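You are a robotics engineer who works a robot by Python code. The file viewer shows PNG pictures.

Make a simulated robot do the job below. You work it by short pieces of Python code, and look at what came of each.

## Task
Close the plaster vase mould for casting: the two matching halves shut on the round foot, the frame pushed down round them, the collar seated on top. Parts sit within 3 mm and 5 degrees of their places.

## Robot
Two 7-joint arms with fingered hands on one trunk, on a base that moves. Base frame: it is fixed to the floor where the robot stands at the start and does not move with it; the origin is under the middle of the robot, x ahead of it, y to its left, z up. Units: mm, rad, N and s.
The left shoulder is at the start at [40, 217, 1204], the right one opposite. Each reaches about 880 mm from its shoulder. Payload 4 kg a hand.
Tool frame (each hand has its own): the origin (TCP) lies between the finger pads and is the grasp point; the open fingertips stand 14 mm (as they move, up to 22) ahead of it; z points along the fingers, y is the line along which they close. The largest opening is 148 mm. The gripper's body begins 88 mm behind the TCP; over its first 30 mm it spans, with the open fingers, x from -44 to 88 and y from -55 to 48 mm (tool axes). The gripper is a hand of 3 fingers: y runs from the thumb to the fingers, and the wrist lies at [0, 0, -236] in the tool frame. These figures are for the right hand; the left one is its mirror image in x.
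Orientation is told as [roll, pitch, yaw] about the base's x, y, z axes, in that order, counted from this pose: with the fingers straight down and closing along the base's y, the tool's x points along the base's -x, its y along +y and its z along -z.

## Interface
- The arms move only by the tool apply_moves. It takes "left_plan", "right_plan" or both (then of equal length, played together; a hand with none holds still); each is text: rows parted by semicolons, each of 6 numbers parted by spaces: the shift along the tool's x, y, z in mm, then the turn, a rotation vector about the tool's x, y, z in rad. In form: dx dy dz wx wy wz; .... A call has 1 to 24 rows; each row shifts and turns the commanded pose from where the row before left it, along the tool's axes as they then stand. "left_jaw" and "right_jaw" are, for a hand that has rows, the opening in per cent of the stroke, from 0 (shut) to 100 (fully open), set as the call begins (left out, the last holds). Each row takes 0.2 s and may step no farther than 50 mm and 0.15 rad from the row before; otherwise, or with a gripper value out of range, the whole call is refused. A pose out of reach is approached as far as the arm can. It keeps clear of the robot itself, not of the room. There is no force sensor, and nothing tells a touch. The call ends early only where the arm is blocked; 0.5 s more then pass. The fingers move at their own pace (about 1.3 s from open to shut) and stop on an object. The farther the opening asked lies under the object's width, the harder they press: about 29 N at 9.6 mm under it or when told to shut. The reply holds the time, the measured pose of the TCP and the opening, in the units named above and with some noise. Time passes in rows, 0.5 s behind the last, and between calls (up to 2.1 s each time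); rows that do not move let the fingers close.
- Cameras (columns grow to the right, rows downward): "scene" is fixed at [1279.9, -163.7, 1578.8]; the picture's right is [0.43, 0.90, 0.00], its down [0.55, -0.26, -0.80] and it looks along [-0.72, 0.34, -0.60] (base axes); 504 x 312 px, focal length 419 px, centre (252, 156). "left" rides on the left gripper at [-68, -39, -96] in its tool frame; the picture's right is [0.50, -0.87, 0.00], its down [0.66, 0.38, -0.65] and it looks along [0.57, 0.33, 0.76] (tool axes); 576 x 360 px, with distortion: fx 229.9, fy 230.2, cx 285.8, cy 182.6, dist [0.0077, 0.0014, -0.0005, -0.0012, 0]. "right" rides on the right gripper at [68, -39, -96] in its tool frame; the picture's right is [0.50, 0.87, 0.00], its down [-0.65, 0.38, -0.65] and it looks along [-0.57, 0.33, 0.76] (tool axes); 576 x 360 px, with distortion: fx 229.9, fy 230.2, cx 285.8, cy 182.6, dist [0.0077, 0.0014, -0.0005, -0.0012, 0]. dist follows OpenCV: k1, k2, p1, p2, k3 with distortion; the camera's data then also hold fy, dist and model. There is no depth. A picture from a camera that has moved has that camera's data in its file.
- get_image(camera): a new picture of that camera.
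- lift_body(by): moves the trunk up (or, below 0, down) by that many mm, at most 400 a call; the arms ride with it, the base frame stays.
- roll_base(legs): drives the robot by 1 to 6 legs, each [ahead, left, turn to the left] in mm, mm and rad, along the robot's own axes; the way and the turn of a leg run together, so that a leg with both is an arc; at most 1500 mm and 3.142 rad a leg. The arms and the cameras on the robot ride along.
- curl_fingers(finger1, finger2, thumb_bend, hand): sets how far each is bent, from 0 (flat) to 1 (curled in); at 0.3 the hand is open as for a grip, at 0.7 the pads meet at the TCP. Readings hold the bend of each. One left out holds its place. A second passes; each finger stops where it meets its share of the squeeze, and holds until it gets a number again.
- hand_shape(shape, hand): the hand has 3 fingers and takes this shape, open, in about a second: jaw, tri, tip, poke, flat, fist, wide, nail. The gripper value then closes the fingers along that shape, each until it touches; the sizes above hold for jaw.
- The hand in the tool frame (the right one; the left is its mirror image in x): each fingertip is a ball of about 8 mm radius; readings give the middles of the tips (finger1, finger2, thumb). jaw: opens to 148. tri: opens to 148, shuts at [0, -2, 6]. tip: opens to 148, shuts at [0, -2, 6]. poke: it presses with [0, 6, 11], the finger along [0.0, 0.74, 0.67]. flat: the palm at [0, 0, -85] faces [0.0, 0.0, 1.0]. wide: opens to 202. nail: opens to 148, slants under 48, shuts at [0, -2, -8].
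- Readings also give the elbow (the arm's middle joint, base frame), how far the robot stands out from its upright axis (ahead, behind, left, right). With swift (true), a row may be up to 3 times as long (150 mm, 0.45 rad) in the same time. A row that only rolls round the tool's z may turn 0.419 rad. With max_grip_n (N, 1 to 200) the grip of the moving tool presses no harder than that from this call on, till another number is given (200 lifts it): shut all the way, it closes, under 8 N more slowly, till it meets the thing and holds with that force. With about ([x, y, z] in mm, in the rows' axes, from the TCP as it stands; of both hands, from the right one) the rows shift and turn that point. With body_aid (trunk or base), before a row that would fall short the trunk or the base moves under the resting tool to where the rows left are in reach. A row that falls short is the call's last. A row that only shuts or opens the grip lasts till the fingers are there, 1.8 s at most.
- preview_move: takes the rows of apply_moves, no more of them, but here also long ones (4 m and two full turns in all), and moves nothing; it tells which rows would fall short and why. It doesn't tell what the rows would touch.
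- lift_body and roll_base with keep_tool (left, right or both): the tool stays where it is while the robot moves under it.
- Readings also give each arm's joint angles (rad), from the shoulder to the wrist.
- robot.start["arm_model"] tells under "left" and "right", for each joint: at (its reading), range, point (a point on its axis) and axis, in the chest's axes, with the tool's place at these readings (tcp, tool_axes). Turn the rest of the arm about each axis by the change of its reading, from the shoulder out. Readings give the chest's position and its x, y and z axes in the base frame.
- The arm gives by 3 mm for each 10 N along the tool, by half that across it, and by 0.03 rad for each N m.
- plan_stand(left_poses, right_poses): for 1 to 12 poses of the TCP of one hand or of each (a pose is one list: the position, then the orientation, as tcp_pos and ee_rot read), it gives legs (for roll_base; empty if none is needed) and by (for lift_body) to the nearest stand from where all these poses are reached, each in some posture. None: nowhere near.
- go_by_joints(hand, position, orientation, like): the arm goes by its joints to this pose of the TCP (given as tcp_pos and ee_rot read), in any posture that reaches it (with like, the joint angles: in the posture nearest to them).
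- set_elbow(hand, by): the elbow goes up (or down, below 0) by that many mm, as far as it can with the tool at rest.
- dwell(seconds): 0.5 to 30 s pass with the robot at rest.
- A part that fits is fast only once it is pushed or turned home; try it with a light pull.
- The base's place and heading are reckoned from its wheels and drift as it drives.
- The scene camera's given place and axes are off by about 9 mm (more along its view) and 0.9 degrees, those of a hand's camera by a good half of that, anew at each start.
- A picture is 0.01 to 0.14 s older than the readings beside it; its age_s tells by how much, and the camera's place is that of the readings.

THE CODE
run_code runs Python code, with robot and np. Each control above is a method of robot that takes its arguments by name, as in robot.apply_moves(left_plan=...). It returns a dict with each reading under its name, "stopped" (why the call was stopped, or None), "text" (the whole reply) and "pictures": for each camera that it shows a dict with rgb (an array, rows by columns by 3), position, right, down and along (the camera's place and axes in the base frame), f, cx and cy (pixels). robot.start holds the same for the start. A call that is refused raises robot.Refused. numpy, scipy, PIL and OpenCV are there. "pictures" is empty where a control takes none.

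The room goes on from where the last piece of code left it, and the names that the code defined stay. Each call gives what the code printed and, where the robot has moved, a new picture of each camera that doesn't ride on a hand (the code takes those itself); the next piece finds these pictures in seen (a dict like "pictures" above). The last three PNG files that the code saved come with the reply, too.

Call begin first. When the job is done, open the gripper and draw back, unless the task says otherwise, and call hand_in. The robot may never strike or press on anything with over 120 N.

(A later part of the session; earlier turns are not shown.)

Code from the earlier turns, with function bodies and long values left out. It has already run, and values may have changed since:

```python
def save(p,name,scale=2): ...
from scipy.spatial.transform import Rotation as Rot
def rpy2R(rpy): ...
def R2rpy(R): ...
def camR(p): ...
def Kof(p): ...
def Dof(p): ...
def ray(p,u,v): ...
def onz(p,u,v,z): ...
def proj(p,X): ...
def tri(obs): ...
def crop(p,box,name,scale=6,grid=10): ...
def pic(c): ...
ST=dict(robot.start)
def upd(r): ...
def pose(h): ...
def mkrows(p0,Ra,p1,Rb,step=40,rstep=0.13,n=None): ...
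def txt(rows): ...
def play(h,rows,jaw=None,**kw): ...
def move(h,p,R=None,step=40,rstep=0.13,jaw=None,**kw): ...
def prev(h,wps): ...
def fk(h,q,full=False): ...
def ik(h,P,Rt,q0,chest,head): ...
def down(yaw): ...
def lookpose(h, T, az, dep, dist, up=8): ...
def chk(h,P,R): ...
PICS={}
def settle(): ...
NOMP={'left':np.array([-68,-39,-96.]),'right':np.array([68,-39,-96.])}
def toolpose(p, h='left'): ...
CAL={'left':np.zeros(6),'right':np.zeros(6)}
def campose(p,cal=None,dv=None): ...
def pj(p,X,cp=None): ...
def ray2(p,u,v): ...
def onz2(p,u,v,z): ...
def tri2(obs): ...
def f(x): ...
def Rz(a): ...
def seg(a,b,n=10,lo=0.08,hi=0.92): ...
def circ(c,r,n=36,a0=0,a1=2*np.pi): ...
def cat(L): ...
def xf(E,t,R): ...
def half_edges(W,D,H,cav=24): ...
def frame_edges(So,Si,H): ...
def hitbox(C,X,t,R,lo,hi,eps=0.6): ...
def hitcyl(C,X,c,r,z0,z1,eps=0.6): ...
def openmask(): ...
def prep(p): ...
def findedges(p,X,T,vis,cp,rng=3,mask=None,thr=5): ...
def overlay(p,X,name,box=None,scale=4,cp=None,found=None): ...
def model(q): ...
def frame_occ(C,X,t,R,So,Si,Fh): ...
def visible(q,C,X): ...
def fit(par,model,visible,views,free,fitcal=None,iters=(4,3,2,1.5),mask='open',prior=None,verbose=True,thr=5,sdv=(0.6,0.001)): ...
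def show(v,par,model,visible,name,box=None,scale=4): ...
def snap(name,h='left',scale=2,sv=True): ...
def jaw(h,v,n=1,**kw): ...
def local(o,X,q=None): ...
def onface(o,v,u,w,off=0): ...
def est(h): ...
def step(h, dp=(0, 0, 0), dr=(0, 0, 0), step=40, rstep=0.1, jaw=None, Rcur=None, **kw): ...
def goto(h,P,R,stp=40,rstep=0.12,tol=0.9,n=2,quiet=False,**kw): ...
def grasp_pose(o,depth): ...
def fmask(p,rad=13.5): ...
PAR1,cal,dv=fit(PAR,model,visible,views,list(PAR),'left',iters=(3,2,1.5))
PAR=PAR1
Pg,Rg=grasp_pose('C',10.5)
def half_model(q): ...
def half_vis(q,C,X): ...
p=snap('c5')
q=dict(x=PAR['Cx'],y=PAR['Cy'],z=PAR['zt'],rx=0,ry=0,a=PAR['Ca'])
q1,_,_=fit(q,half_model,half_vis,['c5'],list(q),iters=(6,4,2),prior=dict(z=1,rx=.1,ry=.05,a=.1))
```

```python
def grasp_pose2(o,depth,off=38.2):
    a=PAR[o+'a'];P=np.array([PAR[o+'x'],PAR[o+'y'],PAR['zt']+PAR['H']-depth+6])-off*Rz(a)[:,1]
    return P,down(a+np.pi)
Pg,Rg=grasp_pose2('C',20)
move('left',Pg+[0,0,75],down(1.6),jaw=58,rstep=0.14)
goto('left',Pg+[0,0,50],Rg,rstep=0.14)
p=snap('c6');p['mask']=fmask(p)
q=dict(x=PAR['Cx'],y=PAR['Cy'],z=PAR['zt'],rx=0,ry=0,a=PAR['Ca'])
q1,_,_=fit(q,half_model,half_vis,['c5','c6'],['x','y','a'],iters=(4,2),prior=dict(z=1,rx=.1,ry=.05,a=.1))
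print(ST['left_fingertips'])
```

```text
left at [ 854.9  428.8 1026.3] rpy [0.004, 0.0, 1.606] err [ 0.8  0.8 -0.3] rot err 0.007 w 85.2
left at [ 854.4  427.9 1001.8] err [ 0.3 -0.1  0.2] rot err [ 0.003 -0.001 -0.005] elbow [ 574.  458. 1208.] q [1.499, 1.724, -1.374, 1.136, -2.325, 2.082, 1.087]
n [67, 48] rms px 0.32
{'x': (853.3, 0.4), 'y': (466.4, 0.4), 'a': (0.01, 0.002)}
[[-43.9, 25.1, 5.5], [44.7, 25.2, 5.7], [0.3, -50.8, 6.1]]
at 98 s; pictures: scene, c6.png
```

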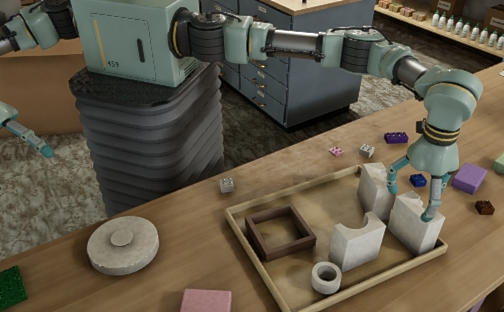

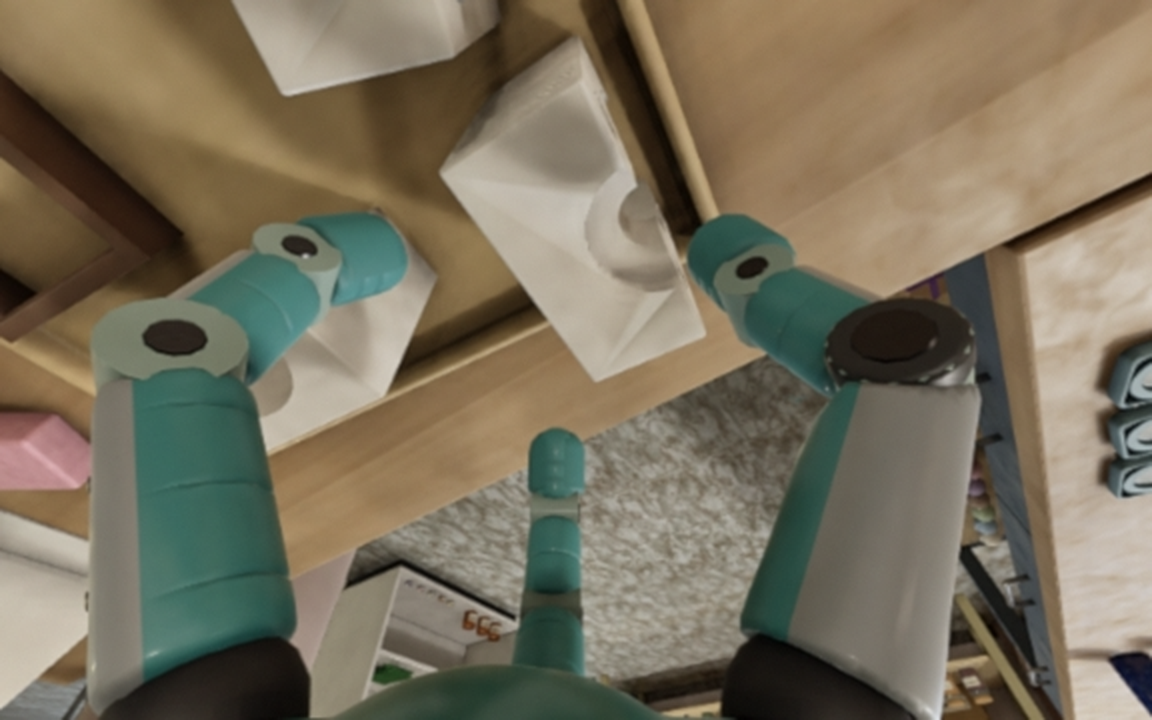

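```python
PAR.update(Cx=853.4,Cy=466.3,Ca=0.011)
Pg,Rg=grasp_pose2('C',20)
goto('left',Pg,Rg,stp=15)
for v in (48,43,39,35):
    jaw('left',v,n=2)
print(est('left')[0])
p=snap('c7');p['mask']=fmask(p)
q=dict(x=PAR['Cx'],y=PAR['Cy'],z=PAR['zt'],rx=0,ry=0,a=PAR['Ca'])
q1,_,_=fit(q,half_model,half_vis,['c7'],list(q),iters=(4,3,2),prior=dict(z=1,rx=.1,ry=.05,a=.1))
```

```text
left at [854.1 428.5 952.4] err [0.3 0.4 0.7] rot err [-0.001 -0.002  0.004] elbow [ 571.  459. 1200.] q [1.501, 1.733, -1.559, 1.147, -2.115, 1.836, 1.227]
left w 70.8 bend [0.51, 0.51, 0.51] tips [[-36.8, 22.3, 4.9], [36.8, 22.2, 5.8], [-0.4, -43.8, 6.8]]
left w 63.0 bend [0.53, 0.53, 0.53] tips [[-33.2, 19.9, 5.3], [34.8, 20.4, 6.0], [0.4, -40.3, 6.3]]
left w 57.3 bend [0.54, 0.54, 0.54] tips [[-31.5, 19.2, 6.3], [32.7, 18.4, 6.3], [-0.7, -37.8, 5.6]]
left w 49.3 bend [0.58, 0.58, 0.56] tips [[-25.1, 15.4, 4.8], [24.7, 15.8, 5.0], [-0.2, -34.6, 5.6]]
[854.116 428.267 952.759]
n [41] rms px 0.35
{'x': (853.0, 0.6), 'y': (467.1, 0.6), 'z': (867.1, 0.5), 'rx': (-0.001, 0.003), 'ry': (0.006, 0.003), 'a': (0.01, 0.003)}
at 107 s; pictures: scene, c7.png
```

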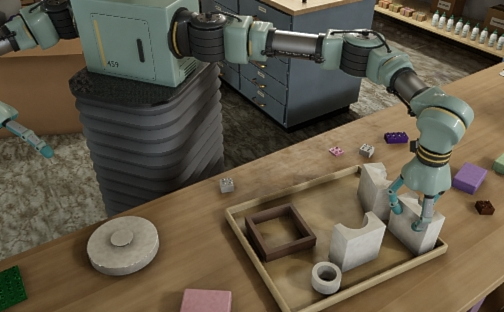

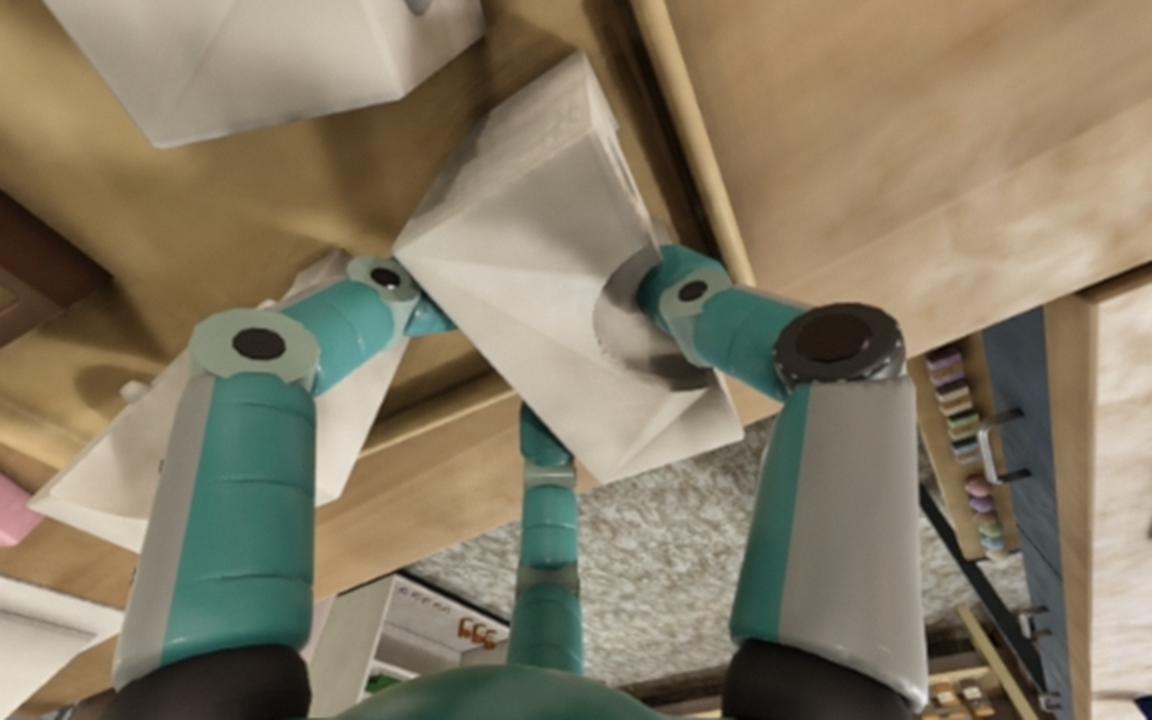

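```python
def held(name,q,h='left',iters=(4,3,2),extra=[]):
    p=snap(name,h);p['mask']=fmask(p)
    q1,_,_=fit(q,half_model,half_vis,[name]+extra,list(q),iters=iters,prior=dict(z=5,rx=.1,ry=.05,a=.1))
    t,R=p['tp'];Ro=Rot.from_rotvec([q1['rx'],q1['ry'],0]).as_matrix()@Rz(q1['a'])
    rel=(R.T@(np.array([q1['x'],q1['y'],q1['z']])-t),R.T@Ro);print('in tool',rel[0].round(1),'tcp',t.round(1),'tips',ST[h+'_fingertips'])
    return q1,rel
def qfrom(rel,h='left'):
    t,R=est(h);P=t+R@rel[0];Ro=R@rel[1];e=Rot.from_matrix(Ro).as_euler('zyx')
    a=np.arctan2(Ro[1,0],Ro[0,0]);rv=Rot.from_matrix(Ro@Rz(a).T).as_rotvec()
    return dict(x=P[0],y=P[1],z=P[2],rx=rv[0],ry=rv[1],a=a)
jaw('left',31,n=3);settle()
q1,rel=held('c8',q1)
step('left',(0,0,7),step=2.5);settle()
q1,rel=held('c9',qfrom(rel))
```

```text
left w 47.8 bend [0.6, 0.6, 0.56] tips [[-24.1, 15.5, 4.9], [23.2, 15.3, 5.2], [-0.2, -34.6, 5.6]]
n [38] rms px 0.33
{'x': (852.9, 0.6), 'y': (467.2, 0.6), 'z': (867.2, 0.6), 'rx': (-0.002, 0.003), 'ry': (0.005, 0.003), 'a': (0.01, 0.003)}
in tool [ -0.8 -39.1  85.3] tcp [854.1 428.2 952.5] tips [[-24.1, 15.5, 4.9], [23.2, 15.3, 5.2], [-0.2, -34.6, 5.6]]
n [37] rms px 0.28
{'x': (852.8, 0.6), 'y': (466.9, 0.7), 'z': (867.4, 0.6), 'rx': (-0.0, 0.003), 'ry': (0.01, 0.003), 'a': (0.018, 0.003)}
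in tool [ -0.8 -39.   90.5] tcp [854.  427.9 958. ] tips [[-24.9, 14.7, 6.2], [25.1, 15.4, 5.9], [-0.2, -34.6, 5.6]]
at 110 s; pictures: scene, c8.png, c9.png
```

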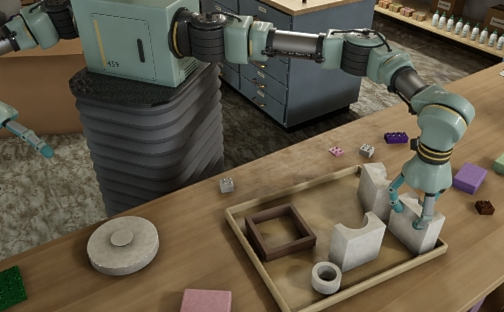

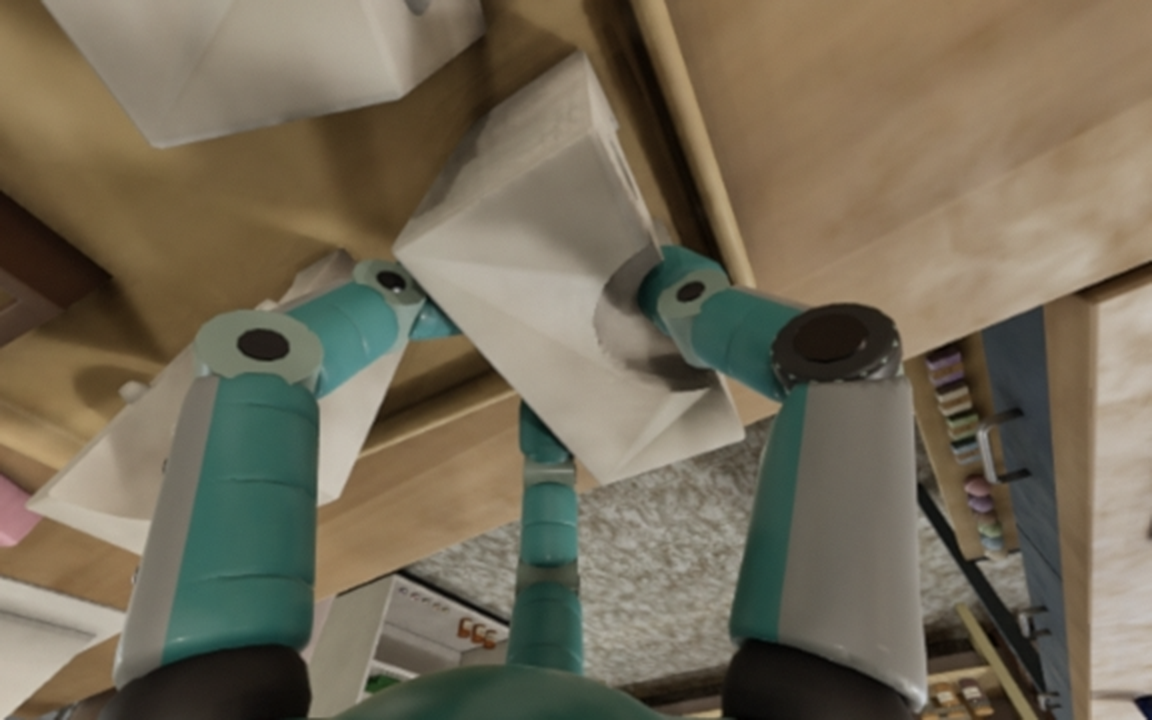

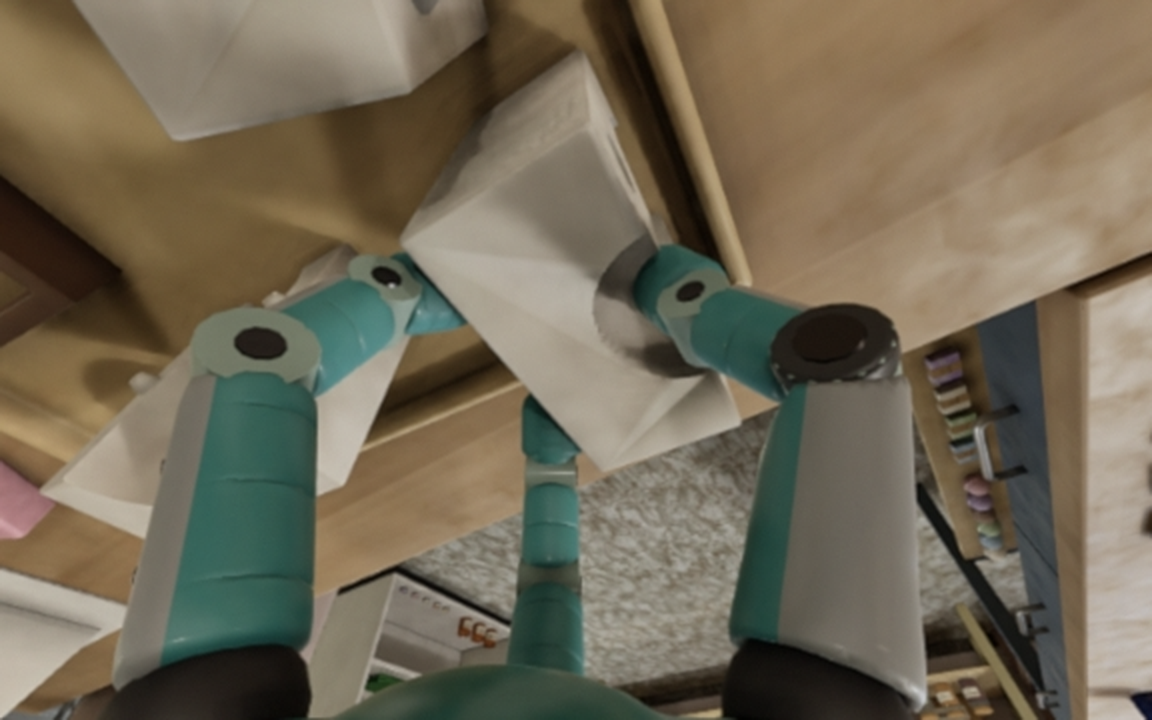

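```python
jaw('left',45,n=2)
Pg,Rg=grasp_pose2('C',23,off=38.8)
goto('left',Pg,Rg,stp=6)
jaw('left',34,n=2)
jaw('left',24,n=3);settle();print(ST['left_fingertips'],ST['left_grip_width'])
q=dict(x=PAR['Cx'],y=PAR['Cy'],z=PAR['zt'],rx=0,ry=0,a=PAR['Ca'])
q1,rel=held('c8',q)
step('left',(0,0,7),step=2.5);settle()
q1,rel=held('c9',qfrom(rel),iters=(6,4,2))
```

```text
left w 67.8 bend [0.52, 0.52, 0.51] tips [[-35.9, 21.0, 4.9], [35.7, 20.2, 5.7], [-0.2, -42.4, 5.1]]
left at [853.2 426.8 947.6] err [-0.6 -0.7 -1.1] rot err [-0.001  0.004 -0.003] elbow [ 573.  462. 1203.] q [1.491, 1.728, -1.564, 1.145, -2.101, 1.824, 1.227]
left w 49.6 bend [0.58, 0.58, 0.56] tips [[-26.8, 15.6, 5.7], [25.5, 14.9, 6.3], [0.1, -34.9, 6.0]]
left w 42.3 bend [0.7, 0.7, 0.56] tips [[-6.7, 13.6, -0.7], [7.0, 14.3, -1.2], [0.3, -32.9, 5.1]]
[[-7.0, 14.5, -0.5], [6.9, 13.9, -0.2], [0.7, -33.0, 5.8]] 41.3
n [36] rms px 0.32
{'x': (852.9, 0.6), 'y': (465.3, 0.7), 'z': (866.6, 0.6), 'rx': (-0.013, 0.003), 'ry': (0.004, 0.003), 'a': (0.009, 0.004)}
in tool [ -0.3 -38.2  81.9] tcp [853.7 426.9 948.4] tips [[-7.0, 14.5, -0.5], [6.9, 13.9, -0.2], [0.7, -33.0, 5.8]]
n [36] rms px 0.29
{'x': (853.1, 0.6), 'y': (462.7, 0.6), 'z': (872.1, 0.6), 'rx': (-0.048, 0.003), 'ry': (0.004, 0.004), 'a': (-0.012, 0.003)}
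in tool [ -0.  -36.4  83.2] tcp [853.7 426.5 955.5] tips [[-8.2, 14.0, 0.0], [6.9, 13.9, -0.2], [0.7, -33.0, 5.8]]
at 120 s; pictures: scene, c8.png, c9.png
```

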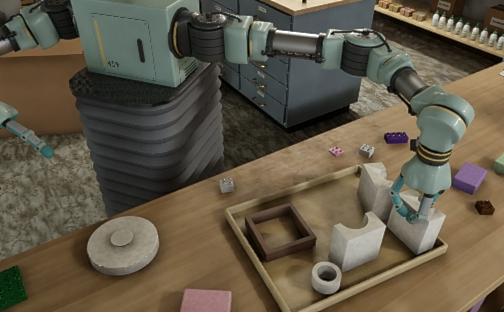

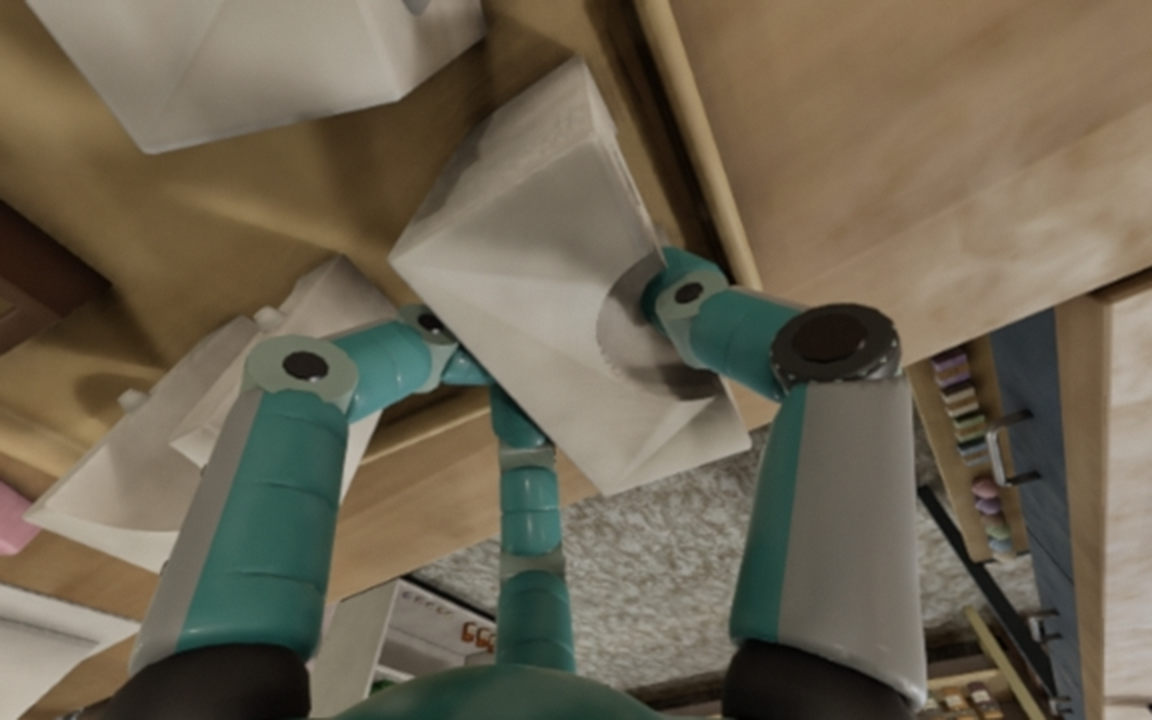

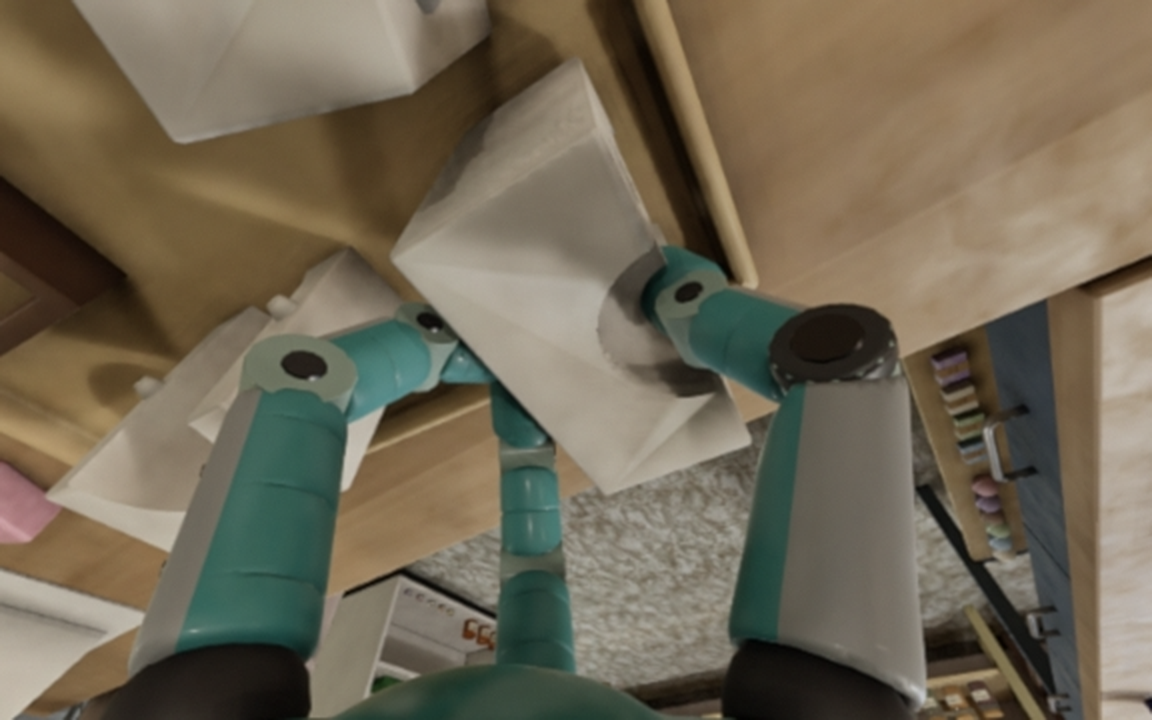

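```python
step('left',(0,0,8),step=4);settle()
q1,rel=held('c10',qfrom(rel),iters=(4,2))
upd(robot.dwell(seconds=4))
q1,rel=held('c11',qfrom(rel),iters=(4,2))
print(ST['left_grip_width'],ST['left_bend'])
```

```text
n [37] rms px 0.31
{'x': (853.3, 0.6), 'y': (462.2, 0.6), 'z': (880.7, 0.6), 'rx': (-0.049, 0.003), 'ry': (0.005, 0.003), 'a': (-0.011, 0.003)}
in tool [ -0.  -36.4  83.3] tcp [854.  426.  964.1] tips [[-8.2, 14.0, 0.0], [6.9, 13.9, -0.2], [0.7, -33.0, 5.8]]
n [37] rms px 0.33
{'x': (853.3, 0.6), 'y': (461.9, 0.6), 'z': (880.7, 0.6), 'rx': (-0.048, 0.003), 'ry': (0.005, 0.004), 'a': (-0.012, 0.003)}
in tool [ -0.1 -36.2  83.3] tcp [854.  426.  964.1] tips [[-8.2, 14.0, 0.0], [6.9, 13.9, -0.2], [0.7, -33.0, 5.8]]
40.6 [0.69, 0.7, 0.57]
at 126 s; pictures: scene, c10.png, c11.png
```

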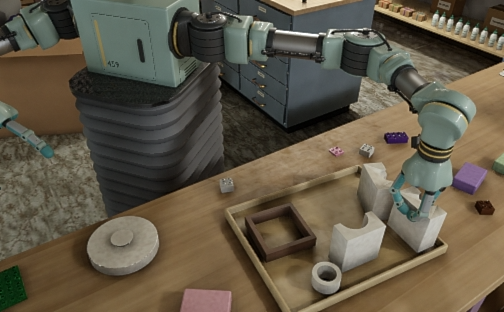

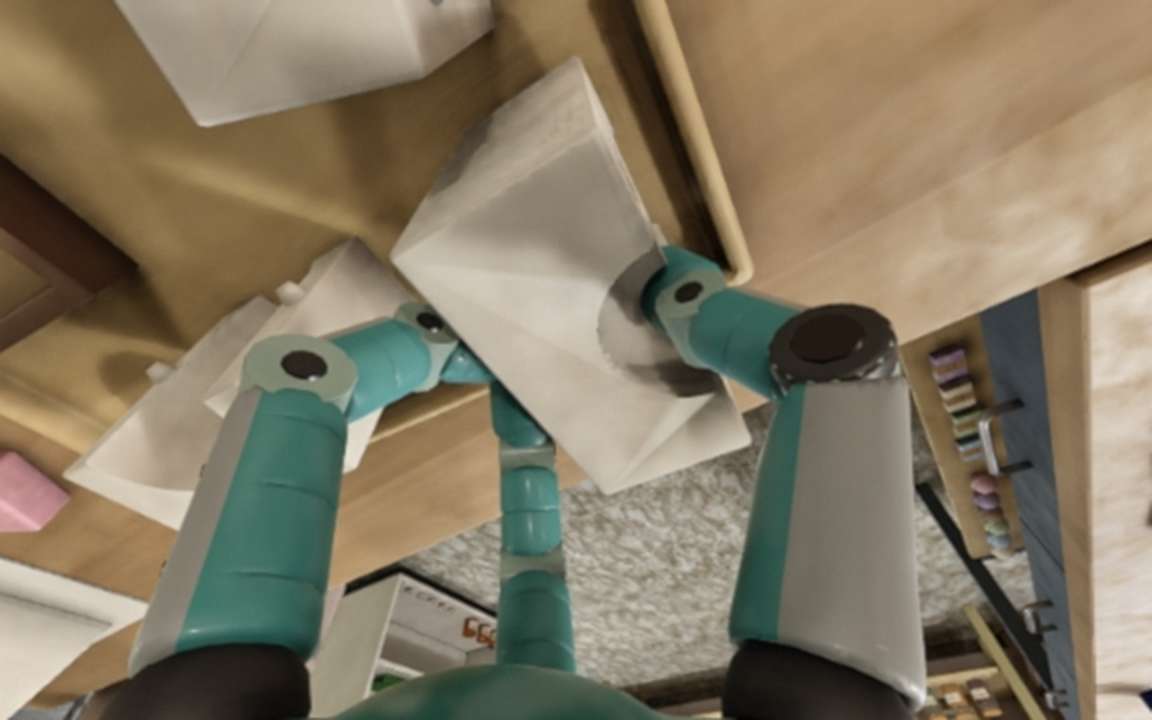

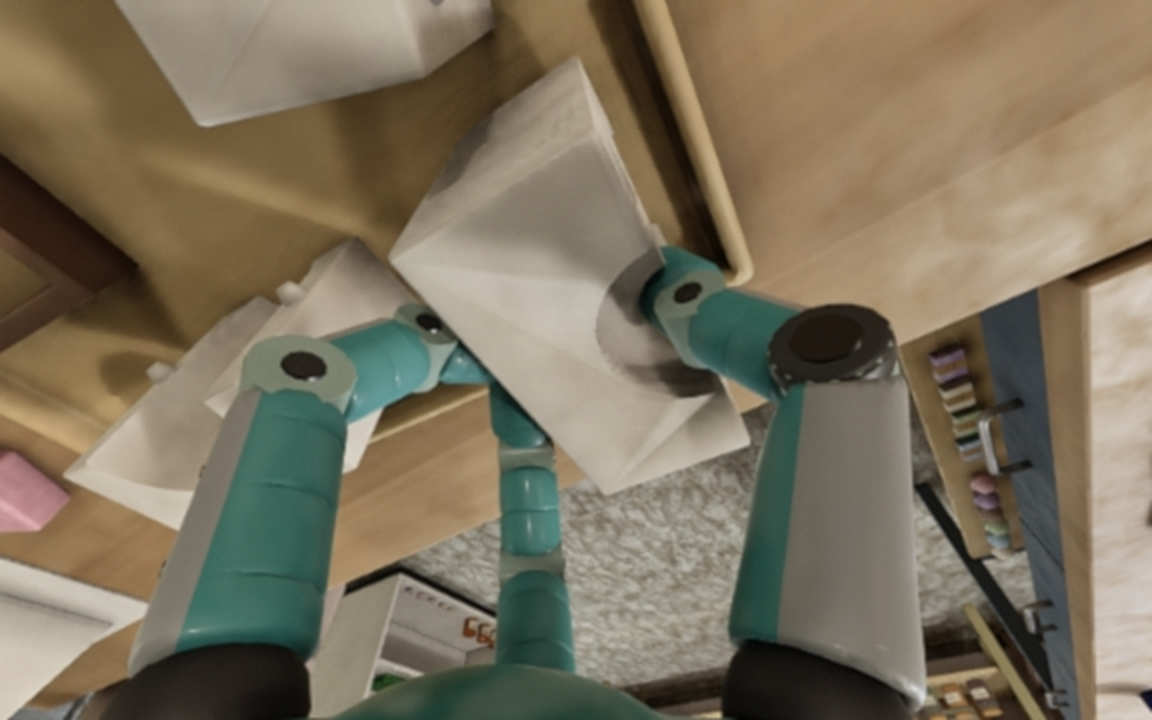

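```python
REL=rel
P,R=lookpose('right',(590,-145,935),75,20,320,up=10);chk('right',P,R)
print(np.array(ST['right_fingertips'])@R.T+P, 'cam',P+R@NOMP['right'])
step('left',(0,0,115),step=15)
print(ST['left_fingertips'],ST['left_tcp_pos'])
move('right',P,R);MON=(P,R);settle()
print(ST['right_elbow'],ST['right_joint angles'])
p=snap('m1','right');p['mask']=fmask(p)
prev('left',[((700,150,1080),down(np.radians(40))),((660,-165,1080),down(np.radians(-105)))])
```

```text
P [ 545. -318. 1019.] rpy [ 0.39 -0.58  0.67] q [ 1.45  0.19 -1.27  0.91 -1.79  1.95  0.09] err 0.0 elbow [ 236. -400. 1169.]
[[ 469.361 -326.93   988.652]
 [ 562.55  -254.011 1065.884]
 [ 606.217 -364.081  988.511]] cam [ 513.547 -435.49  1043.733]
[[-8.2, 14.0, 0.0], [6.9, 13.9, -0.2], [0.7, -33.0, 5.8]] [851.5, 426.0, 1080.5]
right at [ 543.4 -320.9 1020. ] rpy [0.389, -0.584, 0.67] err [-1.7 -2.7  0.9] rot err 0.004 w 148.0
[228.4, -411.5, 1175.2] [1.484, 0.229, -1.344, 0.972, -1.684, 1.88, 0.134]
every row is in reach
left fingertips at the last pose, as now bent (base frame): [[672.0, -178.0, 1076.0], [676.0, -163.0, 1076.0], [629.0, -158.0, 1070.0]]
at 131 s; pictures: scene, m1.png
```

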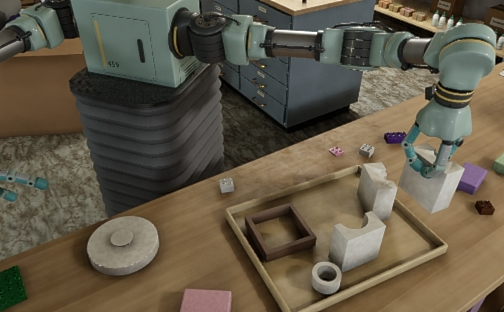

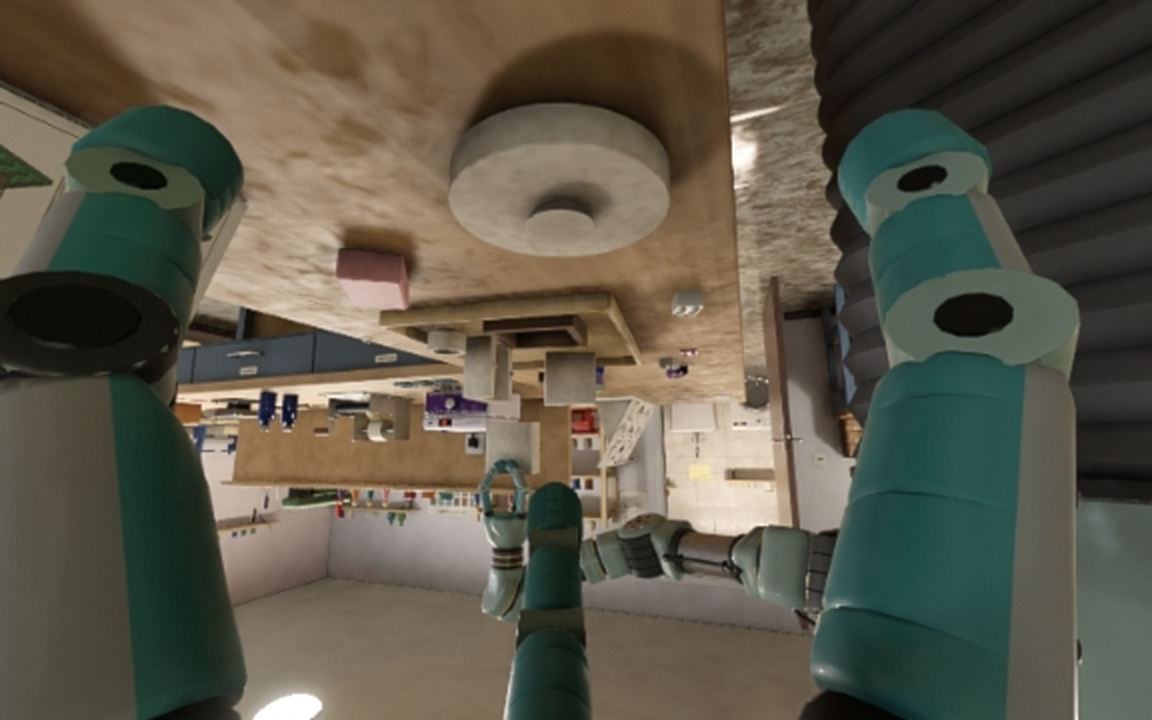

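```python
AX=np.radians(345);NX=np.array([np.cos(AX),np.sin(AX),0])
FC=np.array([PAR['Px'],PAR['Py'],PAR['Pz']])
def tool_for(rel,Po,Ro):
    R=Ro@rel[1].T;return np.array(Po)-R@rel[0],R
aC=AX-np.pi/2
move('left',(740,230,1080),down(np.radians(135)),step=25,rstep=0.09)
print(ST['left_elbow'])
move('left',(620,20,1030),down(np.radians(90)),step=25,rstep=0.09)
print(ST['left_elbow'],ST['left_fingertips'])
P,R=tool_for(REL,FC-26*NX+[0,0,25],Rz(aC))
goto('left',P,R,stp=20,rstep=0.07)
q1,rel=held('c12',qfrom(REL),iters=(4,2))
p=snap('m2','right');p['mask']=fmask(p)
```

```text
left at [ 739.3  228.7 1079.5] rpy [-0.006, -0.006, 2.359] err [-0.7 -1.3 -0.5] rot err 0.009 w 40.8
[583.2, 448.2, 1228.0]
left at [ 621.3   17.8 1029.3] rpy [-0.008, 0.007, 1.571] err [ 1.3 -2.2 -0.7] rot err 0.011 w 40.8
[680.2, 279.0, 1169.6] [[-8.2, 14.0, 0.0], [6.9, 13.9, -0.2], [0.7, -33.0, 5.8]]
left at [ 526.9 -128.7  992.4] err [ 0.3 -0.5  0.5] rot err [0.002 0.002 0.001] elbow [ 681.   92. 1166.] q [1.414, 0.618, -1.272, 2.176, -2.457, 2.321, 1.243]
n [49] rms px 0.28
{'x': (564.2, 0.6), 'y': (-137.5, 0.6), 'z': (909.7, 0.7), 'rx': (0.011, 0.003), 'ry': (0.016, 0.002), 'a': (-1.817, 0.003)}
in tool [ -0.3 -34.7  84.3] tcp [ 526.9 -128.7  992.4] tips [[-8.2, 14.0, 0.0], [6.9, 13.9, -0.2], [0.7, -33.0, 5.8]]
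at 142 s; pictures: scene, c12.png, m2.png
```

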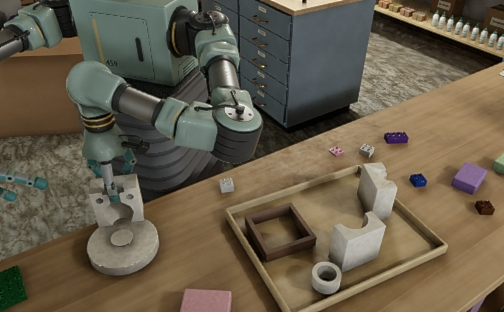

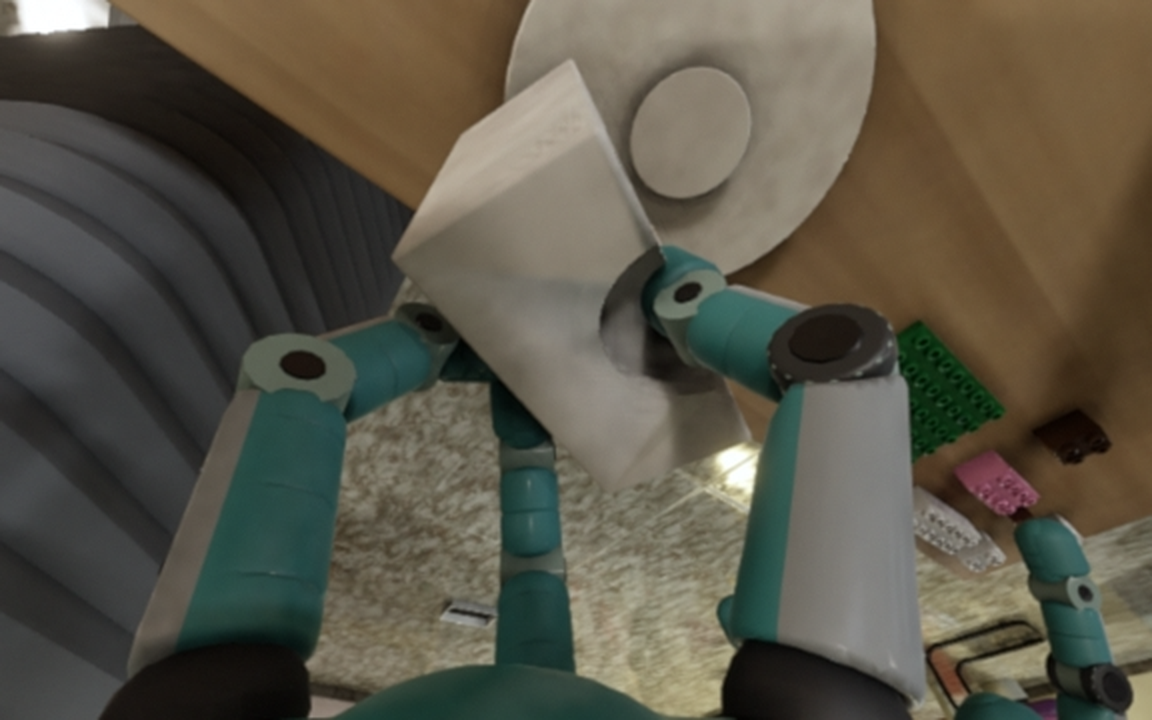

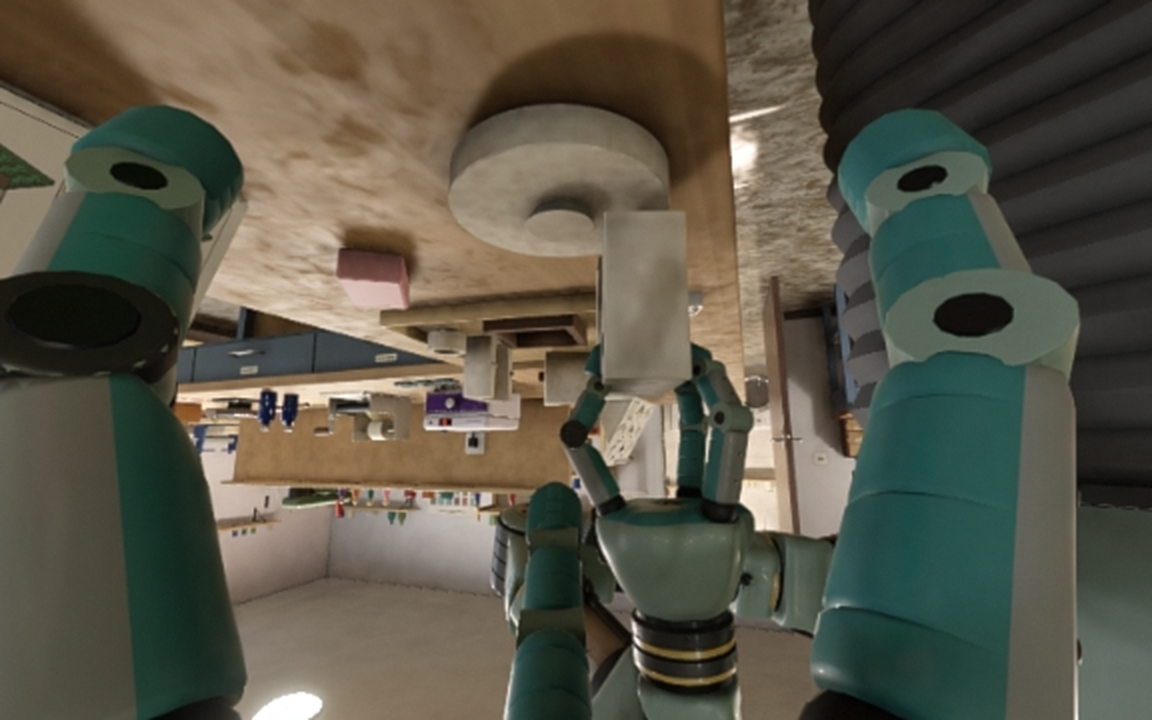

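```python
def visible_far(q,C,X):
    occ=np.zeros(len(X),bool)
    for o in 'ABC':occ|=hitbox(C,X,np.array([q[o+'x'],q[o+'y'],q['zt']]),Rz(q[o+'a']),(-q['W']/2,-q['D'],0),(q['W']/2,0,q['H']),0.3)
    occ|=frame_occ(C,X,np.array([q['Fx'],q['Fy'],q['zt']]),Rz(q['Fa']),q['So'],q['Si'],q['Fh'])
    occ|=hitcyl(C,X,(q['Kx'],q['Ky']),q['Kr'],q['Kz']-q['Kl'],q['Kz'],0.3)
    occ|=hitcyl(C,X,(q['Px'],q['Py']),q['Pr'],q['z0'],q['Pz'],0.3)
    occ|=hitbox(C,X,np.zeros(3),np.eye(3),(590,90,860),(910,106,880))
    return ~occ
CAL['right']=np.array([0,0,5,0,0,0.])
for n in ['r0','g100','m1','m2']:PICS[n]['mask']=fmask(PICS[n])
_,calr,dv=fit(PAR,model,visible_far,['r0','g100','m1'],[],'right',iters=(8,6,4,3,2,1.5));CAL['right']=calr.copy()
for n in ['r0','g100','m1','m2']:PICS[n]['mask']=fmask(PICS[n])
show('m1',PAR,model,visible_far,'a.png',(180,40,360,220),5)
def foot_edges(x,y,z):
    return cat([circ((x,y,z),PAR['Pr'],60),circ((x,y,z+PAR['z0']-PAR['Pz']),PAR['Pr'],60),circ((x,y,z+PAR['bz']-PAR['Pz']),PAR['br'],36)])
def hpose(q,o): return np.array([q[o+'x'],q[o+'y'],q[o+'z']]),Rot.from_rotvec([q.get(o+'rx',0),q.get(o+'ry',0),0]).as_matrix()@Rz(q[o+'a'])
def asm_model(q):
    L=[foot_edges(q['Px'],q['Py'],q['Pz'])]
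    for o in 'CB':
        if o+'x' in q:L.append(xf(half_edges(PAR['W'],PAR['D'],PAR['H']),*hpose(q,o)))
    if 'Fx' in q:L.append(xf(frame_edges(PAR['So'],PAR['Si'],PAR['Fh']),*hpose(q,'F')))
    if 'Kx' in q:L.append(xf(collar_edges(),*hpose(q,'K')))
    return cat(L)
def collar_edges(): return cat([circ((0,0,PAR['Kl']),PAR['Kr'],36),circ((0,0,PAR['Kl']),PAR['Kri'],28),circ((0,0,0),PAR['Kr'],36)])
def asm_vis(q,C,X):
    occ=hitcyl(C,X,(q['Px'],q['Py']),PAR['Pr'],q['Pz']+PAR['z0']-PAR['Pz'],q['Pz'],0.3)
    for o in 'CB':
        if o+'x' in q:occ|=hitbox(C,X,*hpose(q,o),(-PAR['W']/2,-PAR['D'],0),(PAR['W']/2,0,PAR['H']),0.3)
    if 'Fx' in q:occ|=frame_occ(C,X,*hpose(q,'F'),PAR['So'],PAR['Si'],PAR['Fh'])
    if 'Kx' in q:
        t,R=hpose(q,'K');occ|=hitcyl((C-t)@R,(X-t)@R,(0,0),PAR['Kr'],0,PAR['Kl'],0.3)
    return ~occ
def report(q):
    fc=np.array([q['Px'],q['Py'],q['Pz']]);print('foot',fc.round(1))
    for o in 'CBFK':
        if o+'x' in q:
            t,R=hpose(q,o);d=(t-fc)@Rz(AX)
            print(o,'along/lat/up',d.round(1),'yaw vs axis deg %.2f'%np.degrees((q[o+'a']-AX+np.pi/4)%(np.pi/2)-np.pi/4),'tilt(deg about along,lat)',np.degrees(np.array([q.get(o+'rx',0),q.get(o+'ry',0),0])@Rz(AX))[:2].round(2))
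def withq(q,o,hq): q=dict(q);q.update({o+k:v for k,v in hq.items()});return q
def getq(q,o): return {k:q[o+k] for k in('x','y','z','rx','ry','a')}
PRI={'Pz':0.3,**{o+k:s for o in 'CBFK' for k,s in dict(rx=.05,ry=.05,a=.1,z=5).items()}}
Q=withq(dict(Px=PAR['Px'],Py=PAR['Py'],Pz=PAR['Pz']),'C',q1)
Q,_,dv=fit(Q,asm_model,asm_vis,['c12','m2'],list(Q),iters=(3,2,1.5),prior=PRI);report(Q);print(dv)
show('m2',Q,asm_model,asm_vis,'b.png',(200,40,380,220),5)
```

```text
n [126, 388, 396] rms px 0.41
{}
cal [-3.1501, 6.4286, 2.4974, 0.004, 0.0157, 0.0071] sd [0.4413, 0.4393, 0.6436, 0.0009, 0.0008, 0.001]
n [99, 160] rms px 0.28
{'Px': (590.0, 0.5), 'Py': (-145.1, 0.5), 'Pz': (885.3, 0.3), 'Cx': (563.8, 0.5), 'Cy': (-137.7, 0.5), 'Cz': (909.4, 0.3), 'Crx': (0.009, 0.003), 'Cry': (0.017, 0.002), 'Ca': (-1.812, 0.003)}
foot [ 590.  -145.1  885.3]
C along/lat/up [-27.2   0.4  24.2] yaw vs axis deg 1.18 tilt(deg about along,lat) [0.27 1.07]
[[-0.473 -0.274 -0.367  0.     0.     0.   ]
 [ 0.474  0.274  0.42  -0.    -0.    -0.   ]]
at 142 s; pictures: a.png, b.png
```

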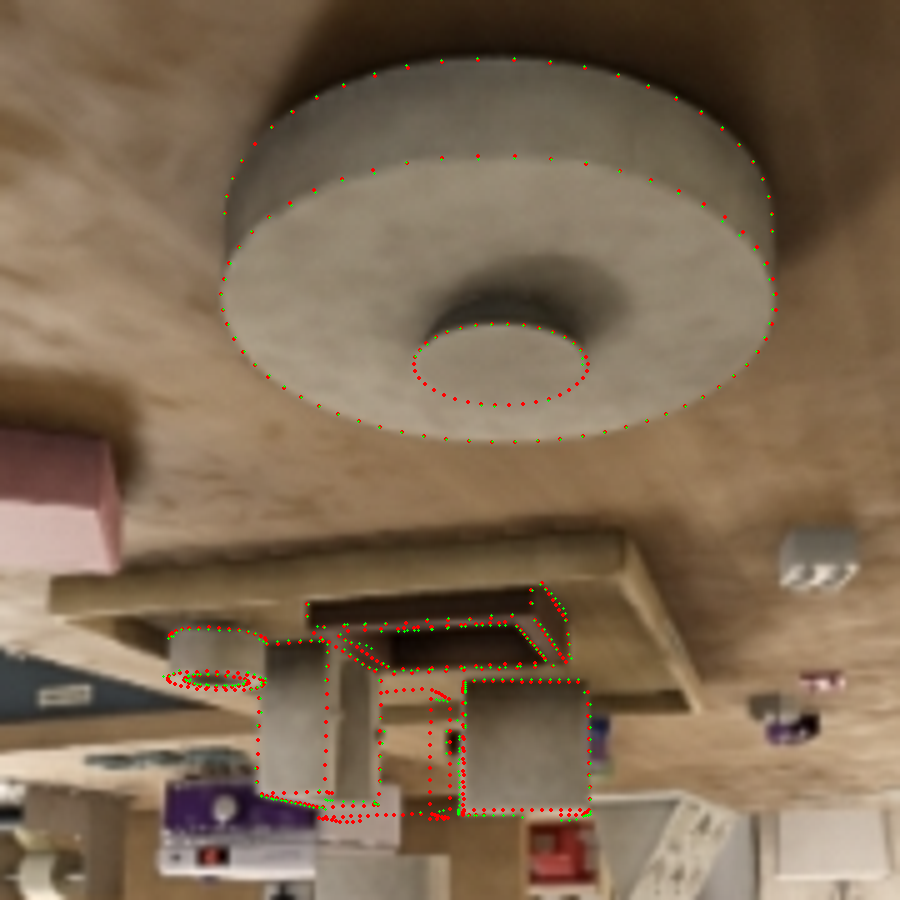

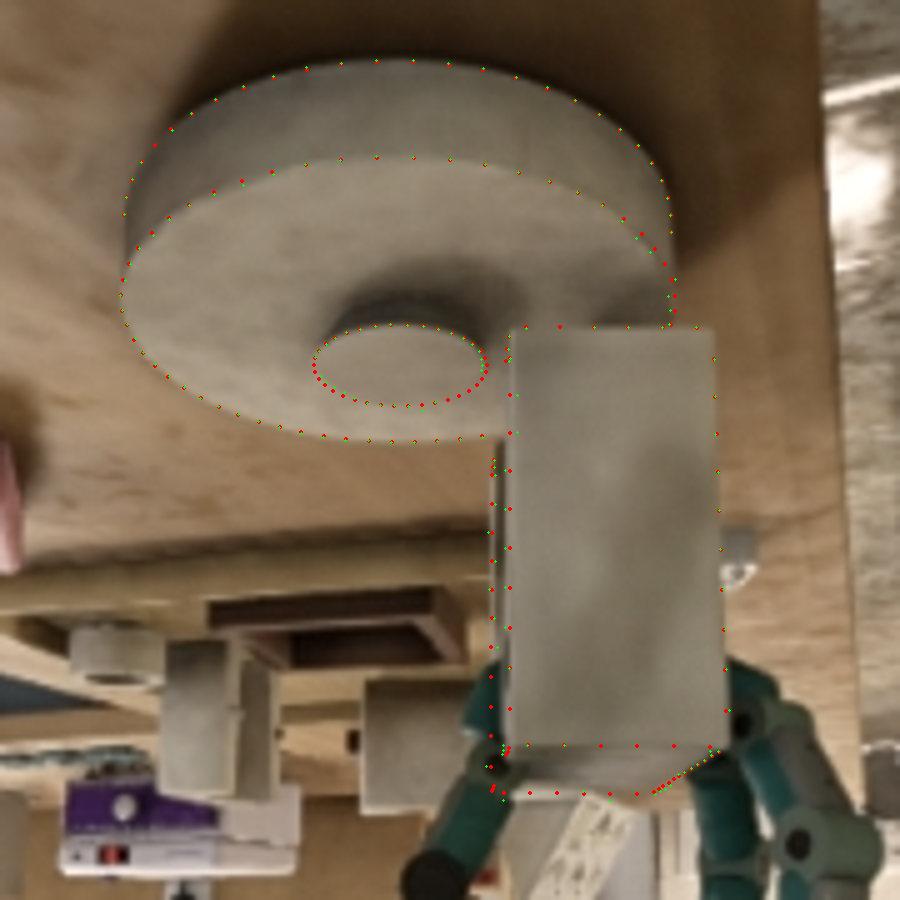

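```python
cnt=[0]
def measure(Q,free=None,iters=(4,3,2,1.5),cams=('left','right'),extra=[]):
    vs=[]
    for h in cams:
        cnt[0]+=1;n='%s%d'%(h[0],cnt[0]+100);p=snap(n,h,sv=False);p['mask']=fmask(p);vs.append(n)
    Q,_,dv=fit(Q,asm_model,asm_vis,vs+extra,free or list(Q),iters=iters,prior=PRI,verbose=False);report(Q)
    LAST[:]=vs;return Q
LAST=[]
def carry(Q,o,along,lat,up,a,stp=5,rot=True,h='left'):
    t,R=hpose(Q,o);Pt=np.array([Q['Px'],Q['Py'],Q['Pz']])+Rz(AX)@np.array([along,lat,up],float)
    dR=Rz(a)@R.T if rot else np.eye(3)
    p0,Ra=est(h);p1=Pt+dR@(p0-t)
    r=play(h,mkrows(p0,Ra,p1,dR@Ra,stp,0.03));settle()
    Q=dict(Q);Q.update({o+'x':Pt[0],o+'y':Pt[1],o+'z':Pt[2]})
    if rot:Q.update({o+'rx':0,o+'ry':0,o+'a':a})
    return Q
def views2(Q=None,boxL=(130,0,460,270),boxR=(200,40,380,220)):
    for n,box,fn,sc in zip(LAST,(boxL,boxR),('a.png','b.png'),(3,5)):
        if Q is None:crop(PICS[n],box,fn,sc,0)
        else:show(n,Q,asm_model,asm_vis,fn,box,sc)
aC=AX-np.pi/2-2*np.pi
Q=carry(Q,'C',-24,0,5,aC);Q=measure(Q)
Q=carry(Q,'C',-23,0,1.2,aC,stp=2);Q=measure(Q)
views2()
```

```text
foot [ 590.2 -145.4  885.2]
C along/lat/up [-24.1  -0.3   5.5] yaw vs axis deg 0.31 tilt(deg about along,lat) [-0.39 -0.21]
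foot [ 590.  -144.9  885.3]
C along/lat/up [-22.3  -0.2   1.7] yaw vs axis deg -0.13 tilt(deg about along,lat) [ 0.03 -0.13]
at 145 s; pictures: scene, a.png, b.png
```

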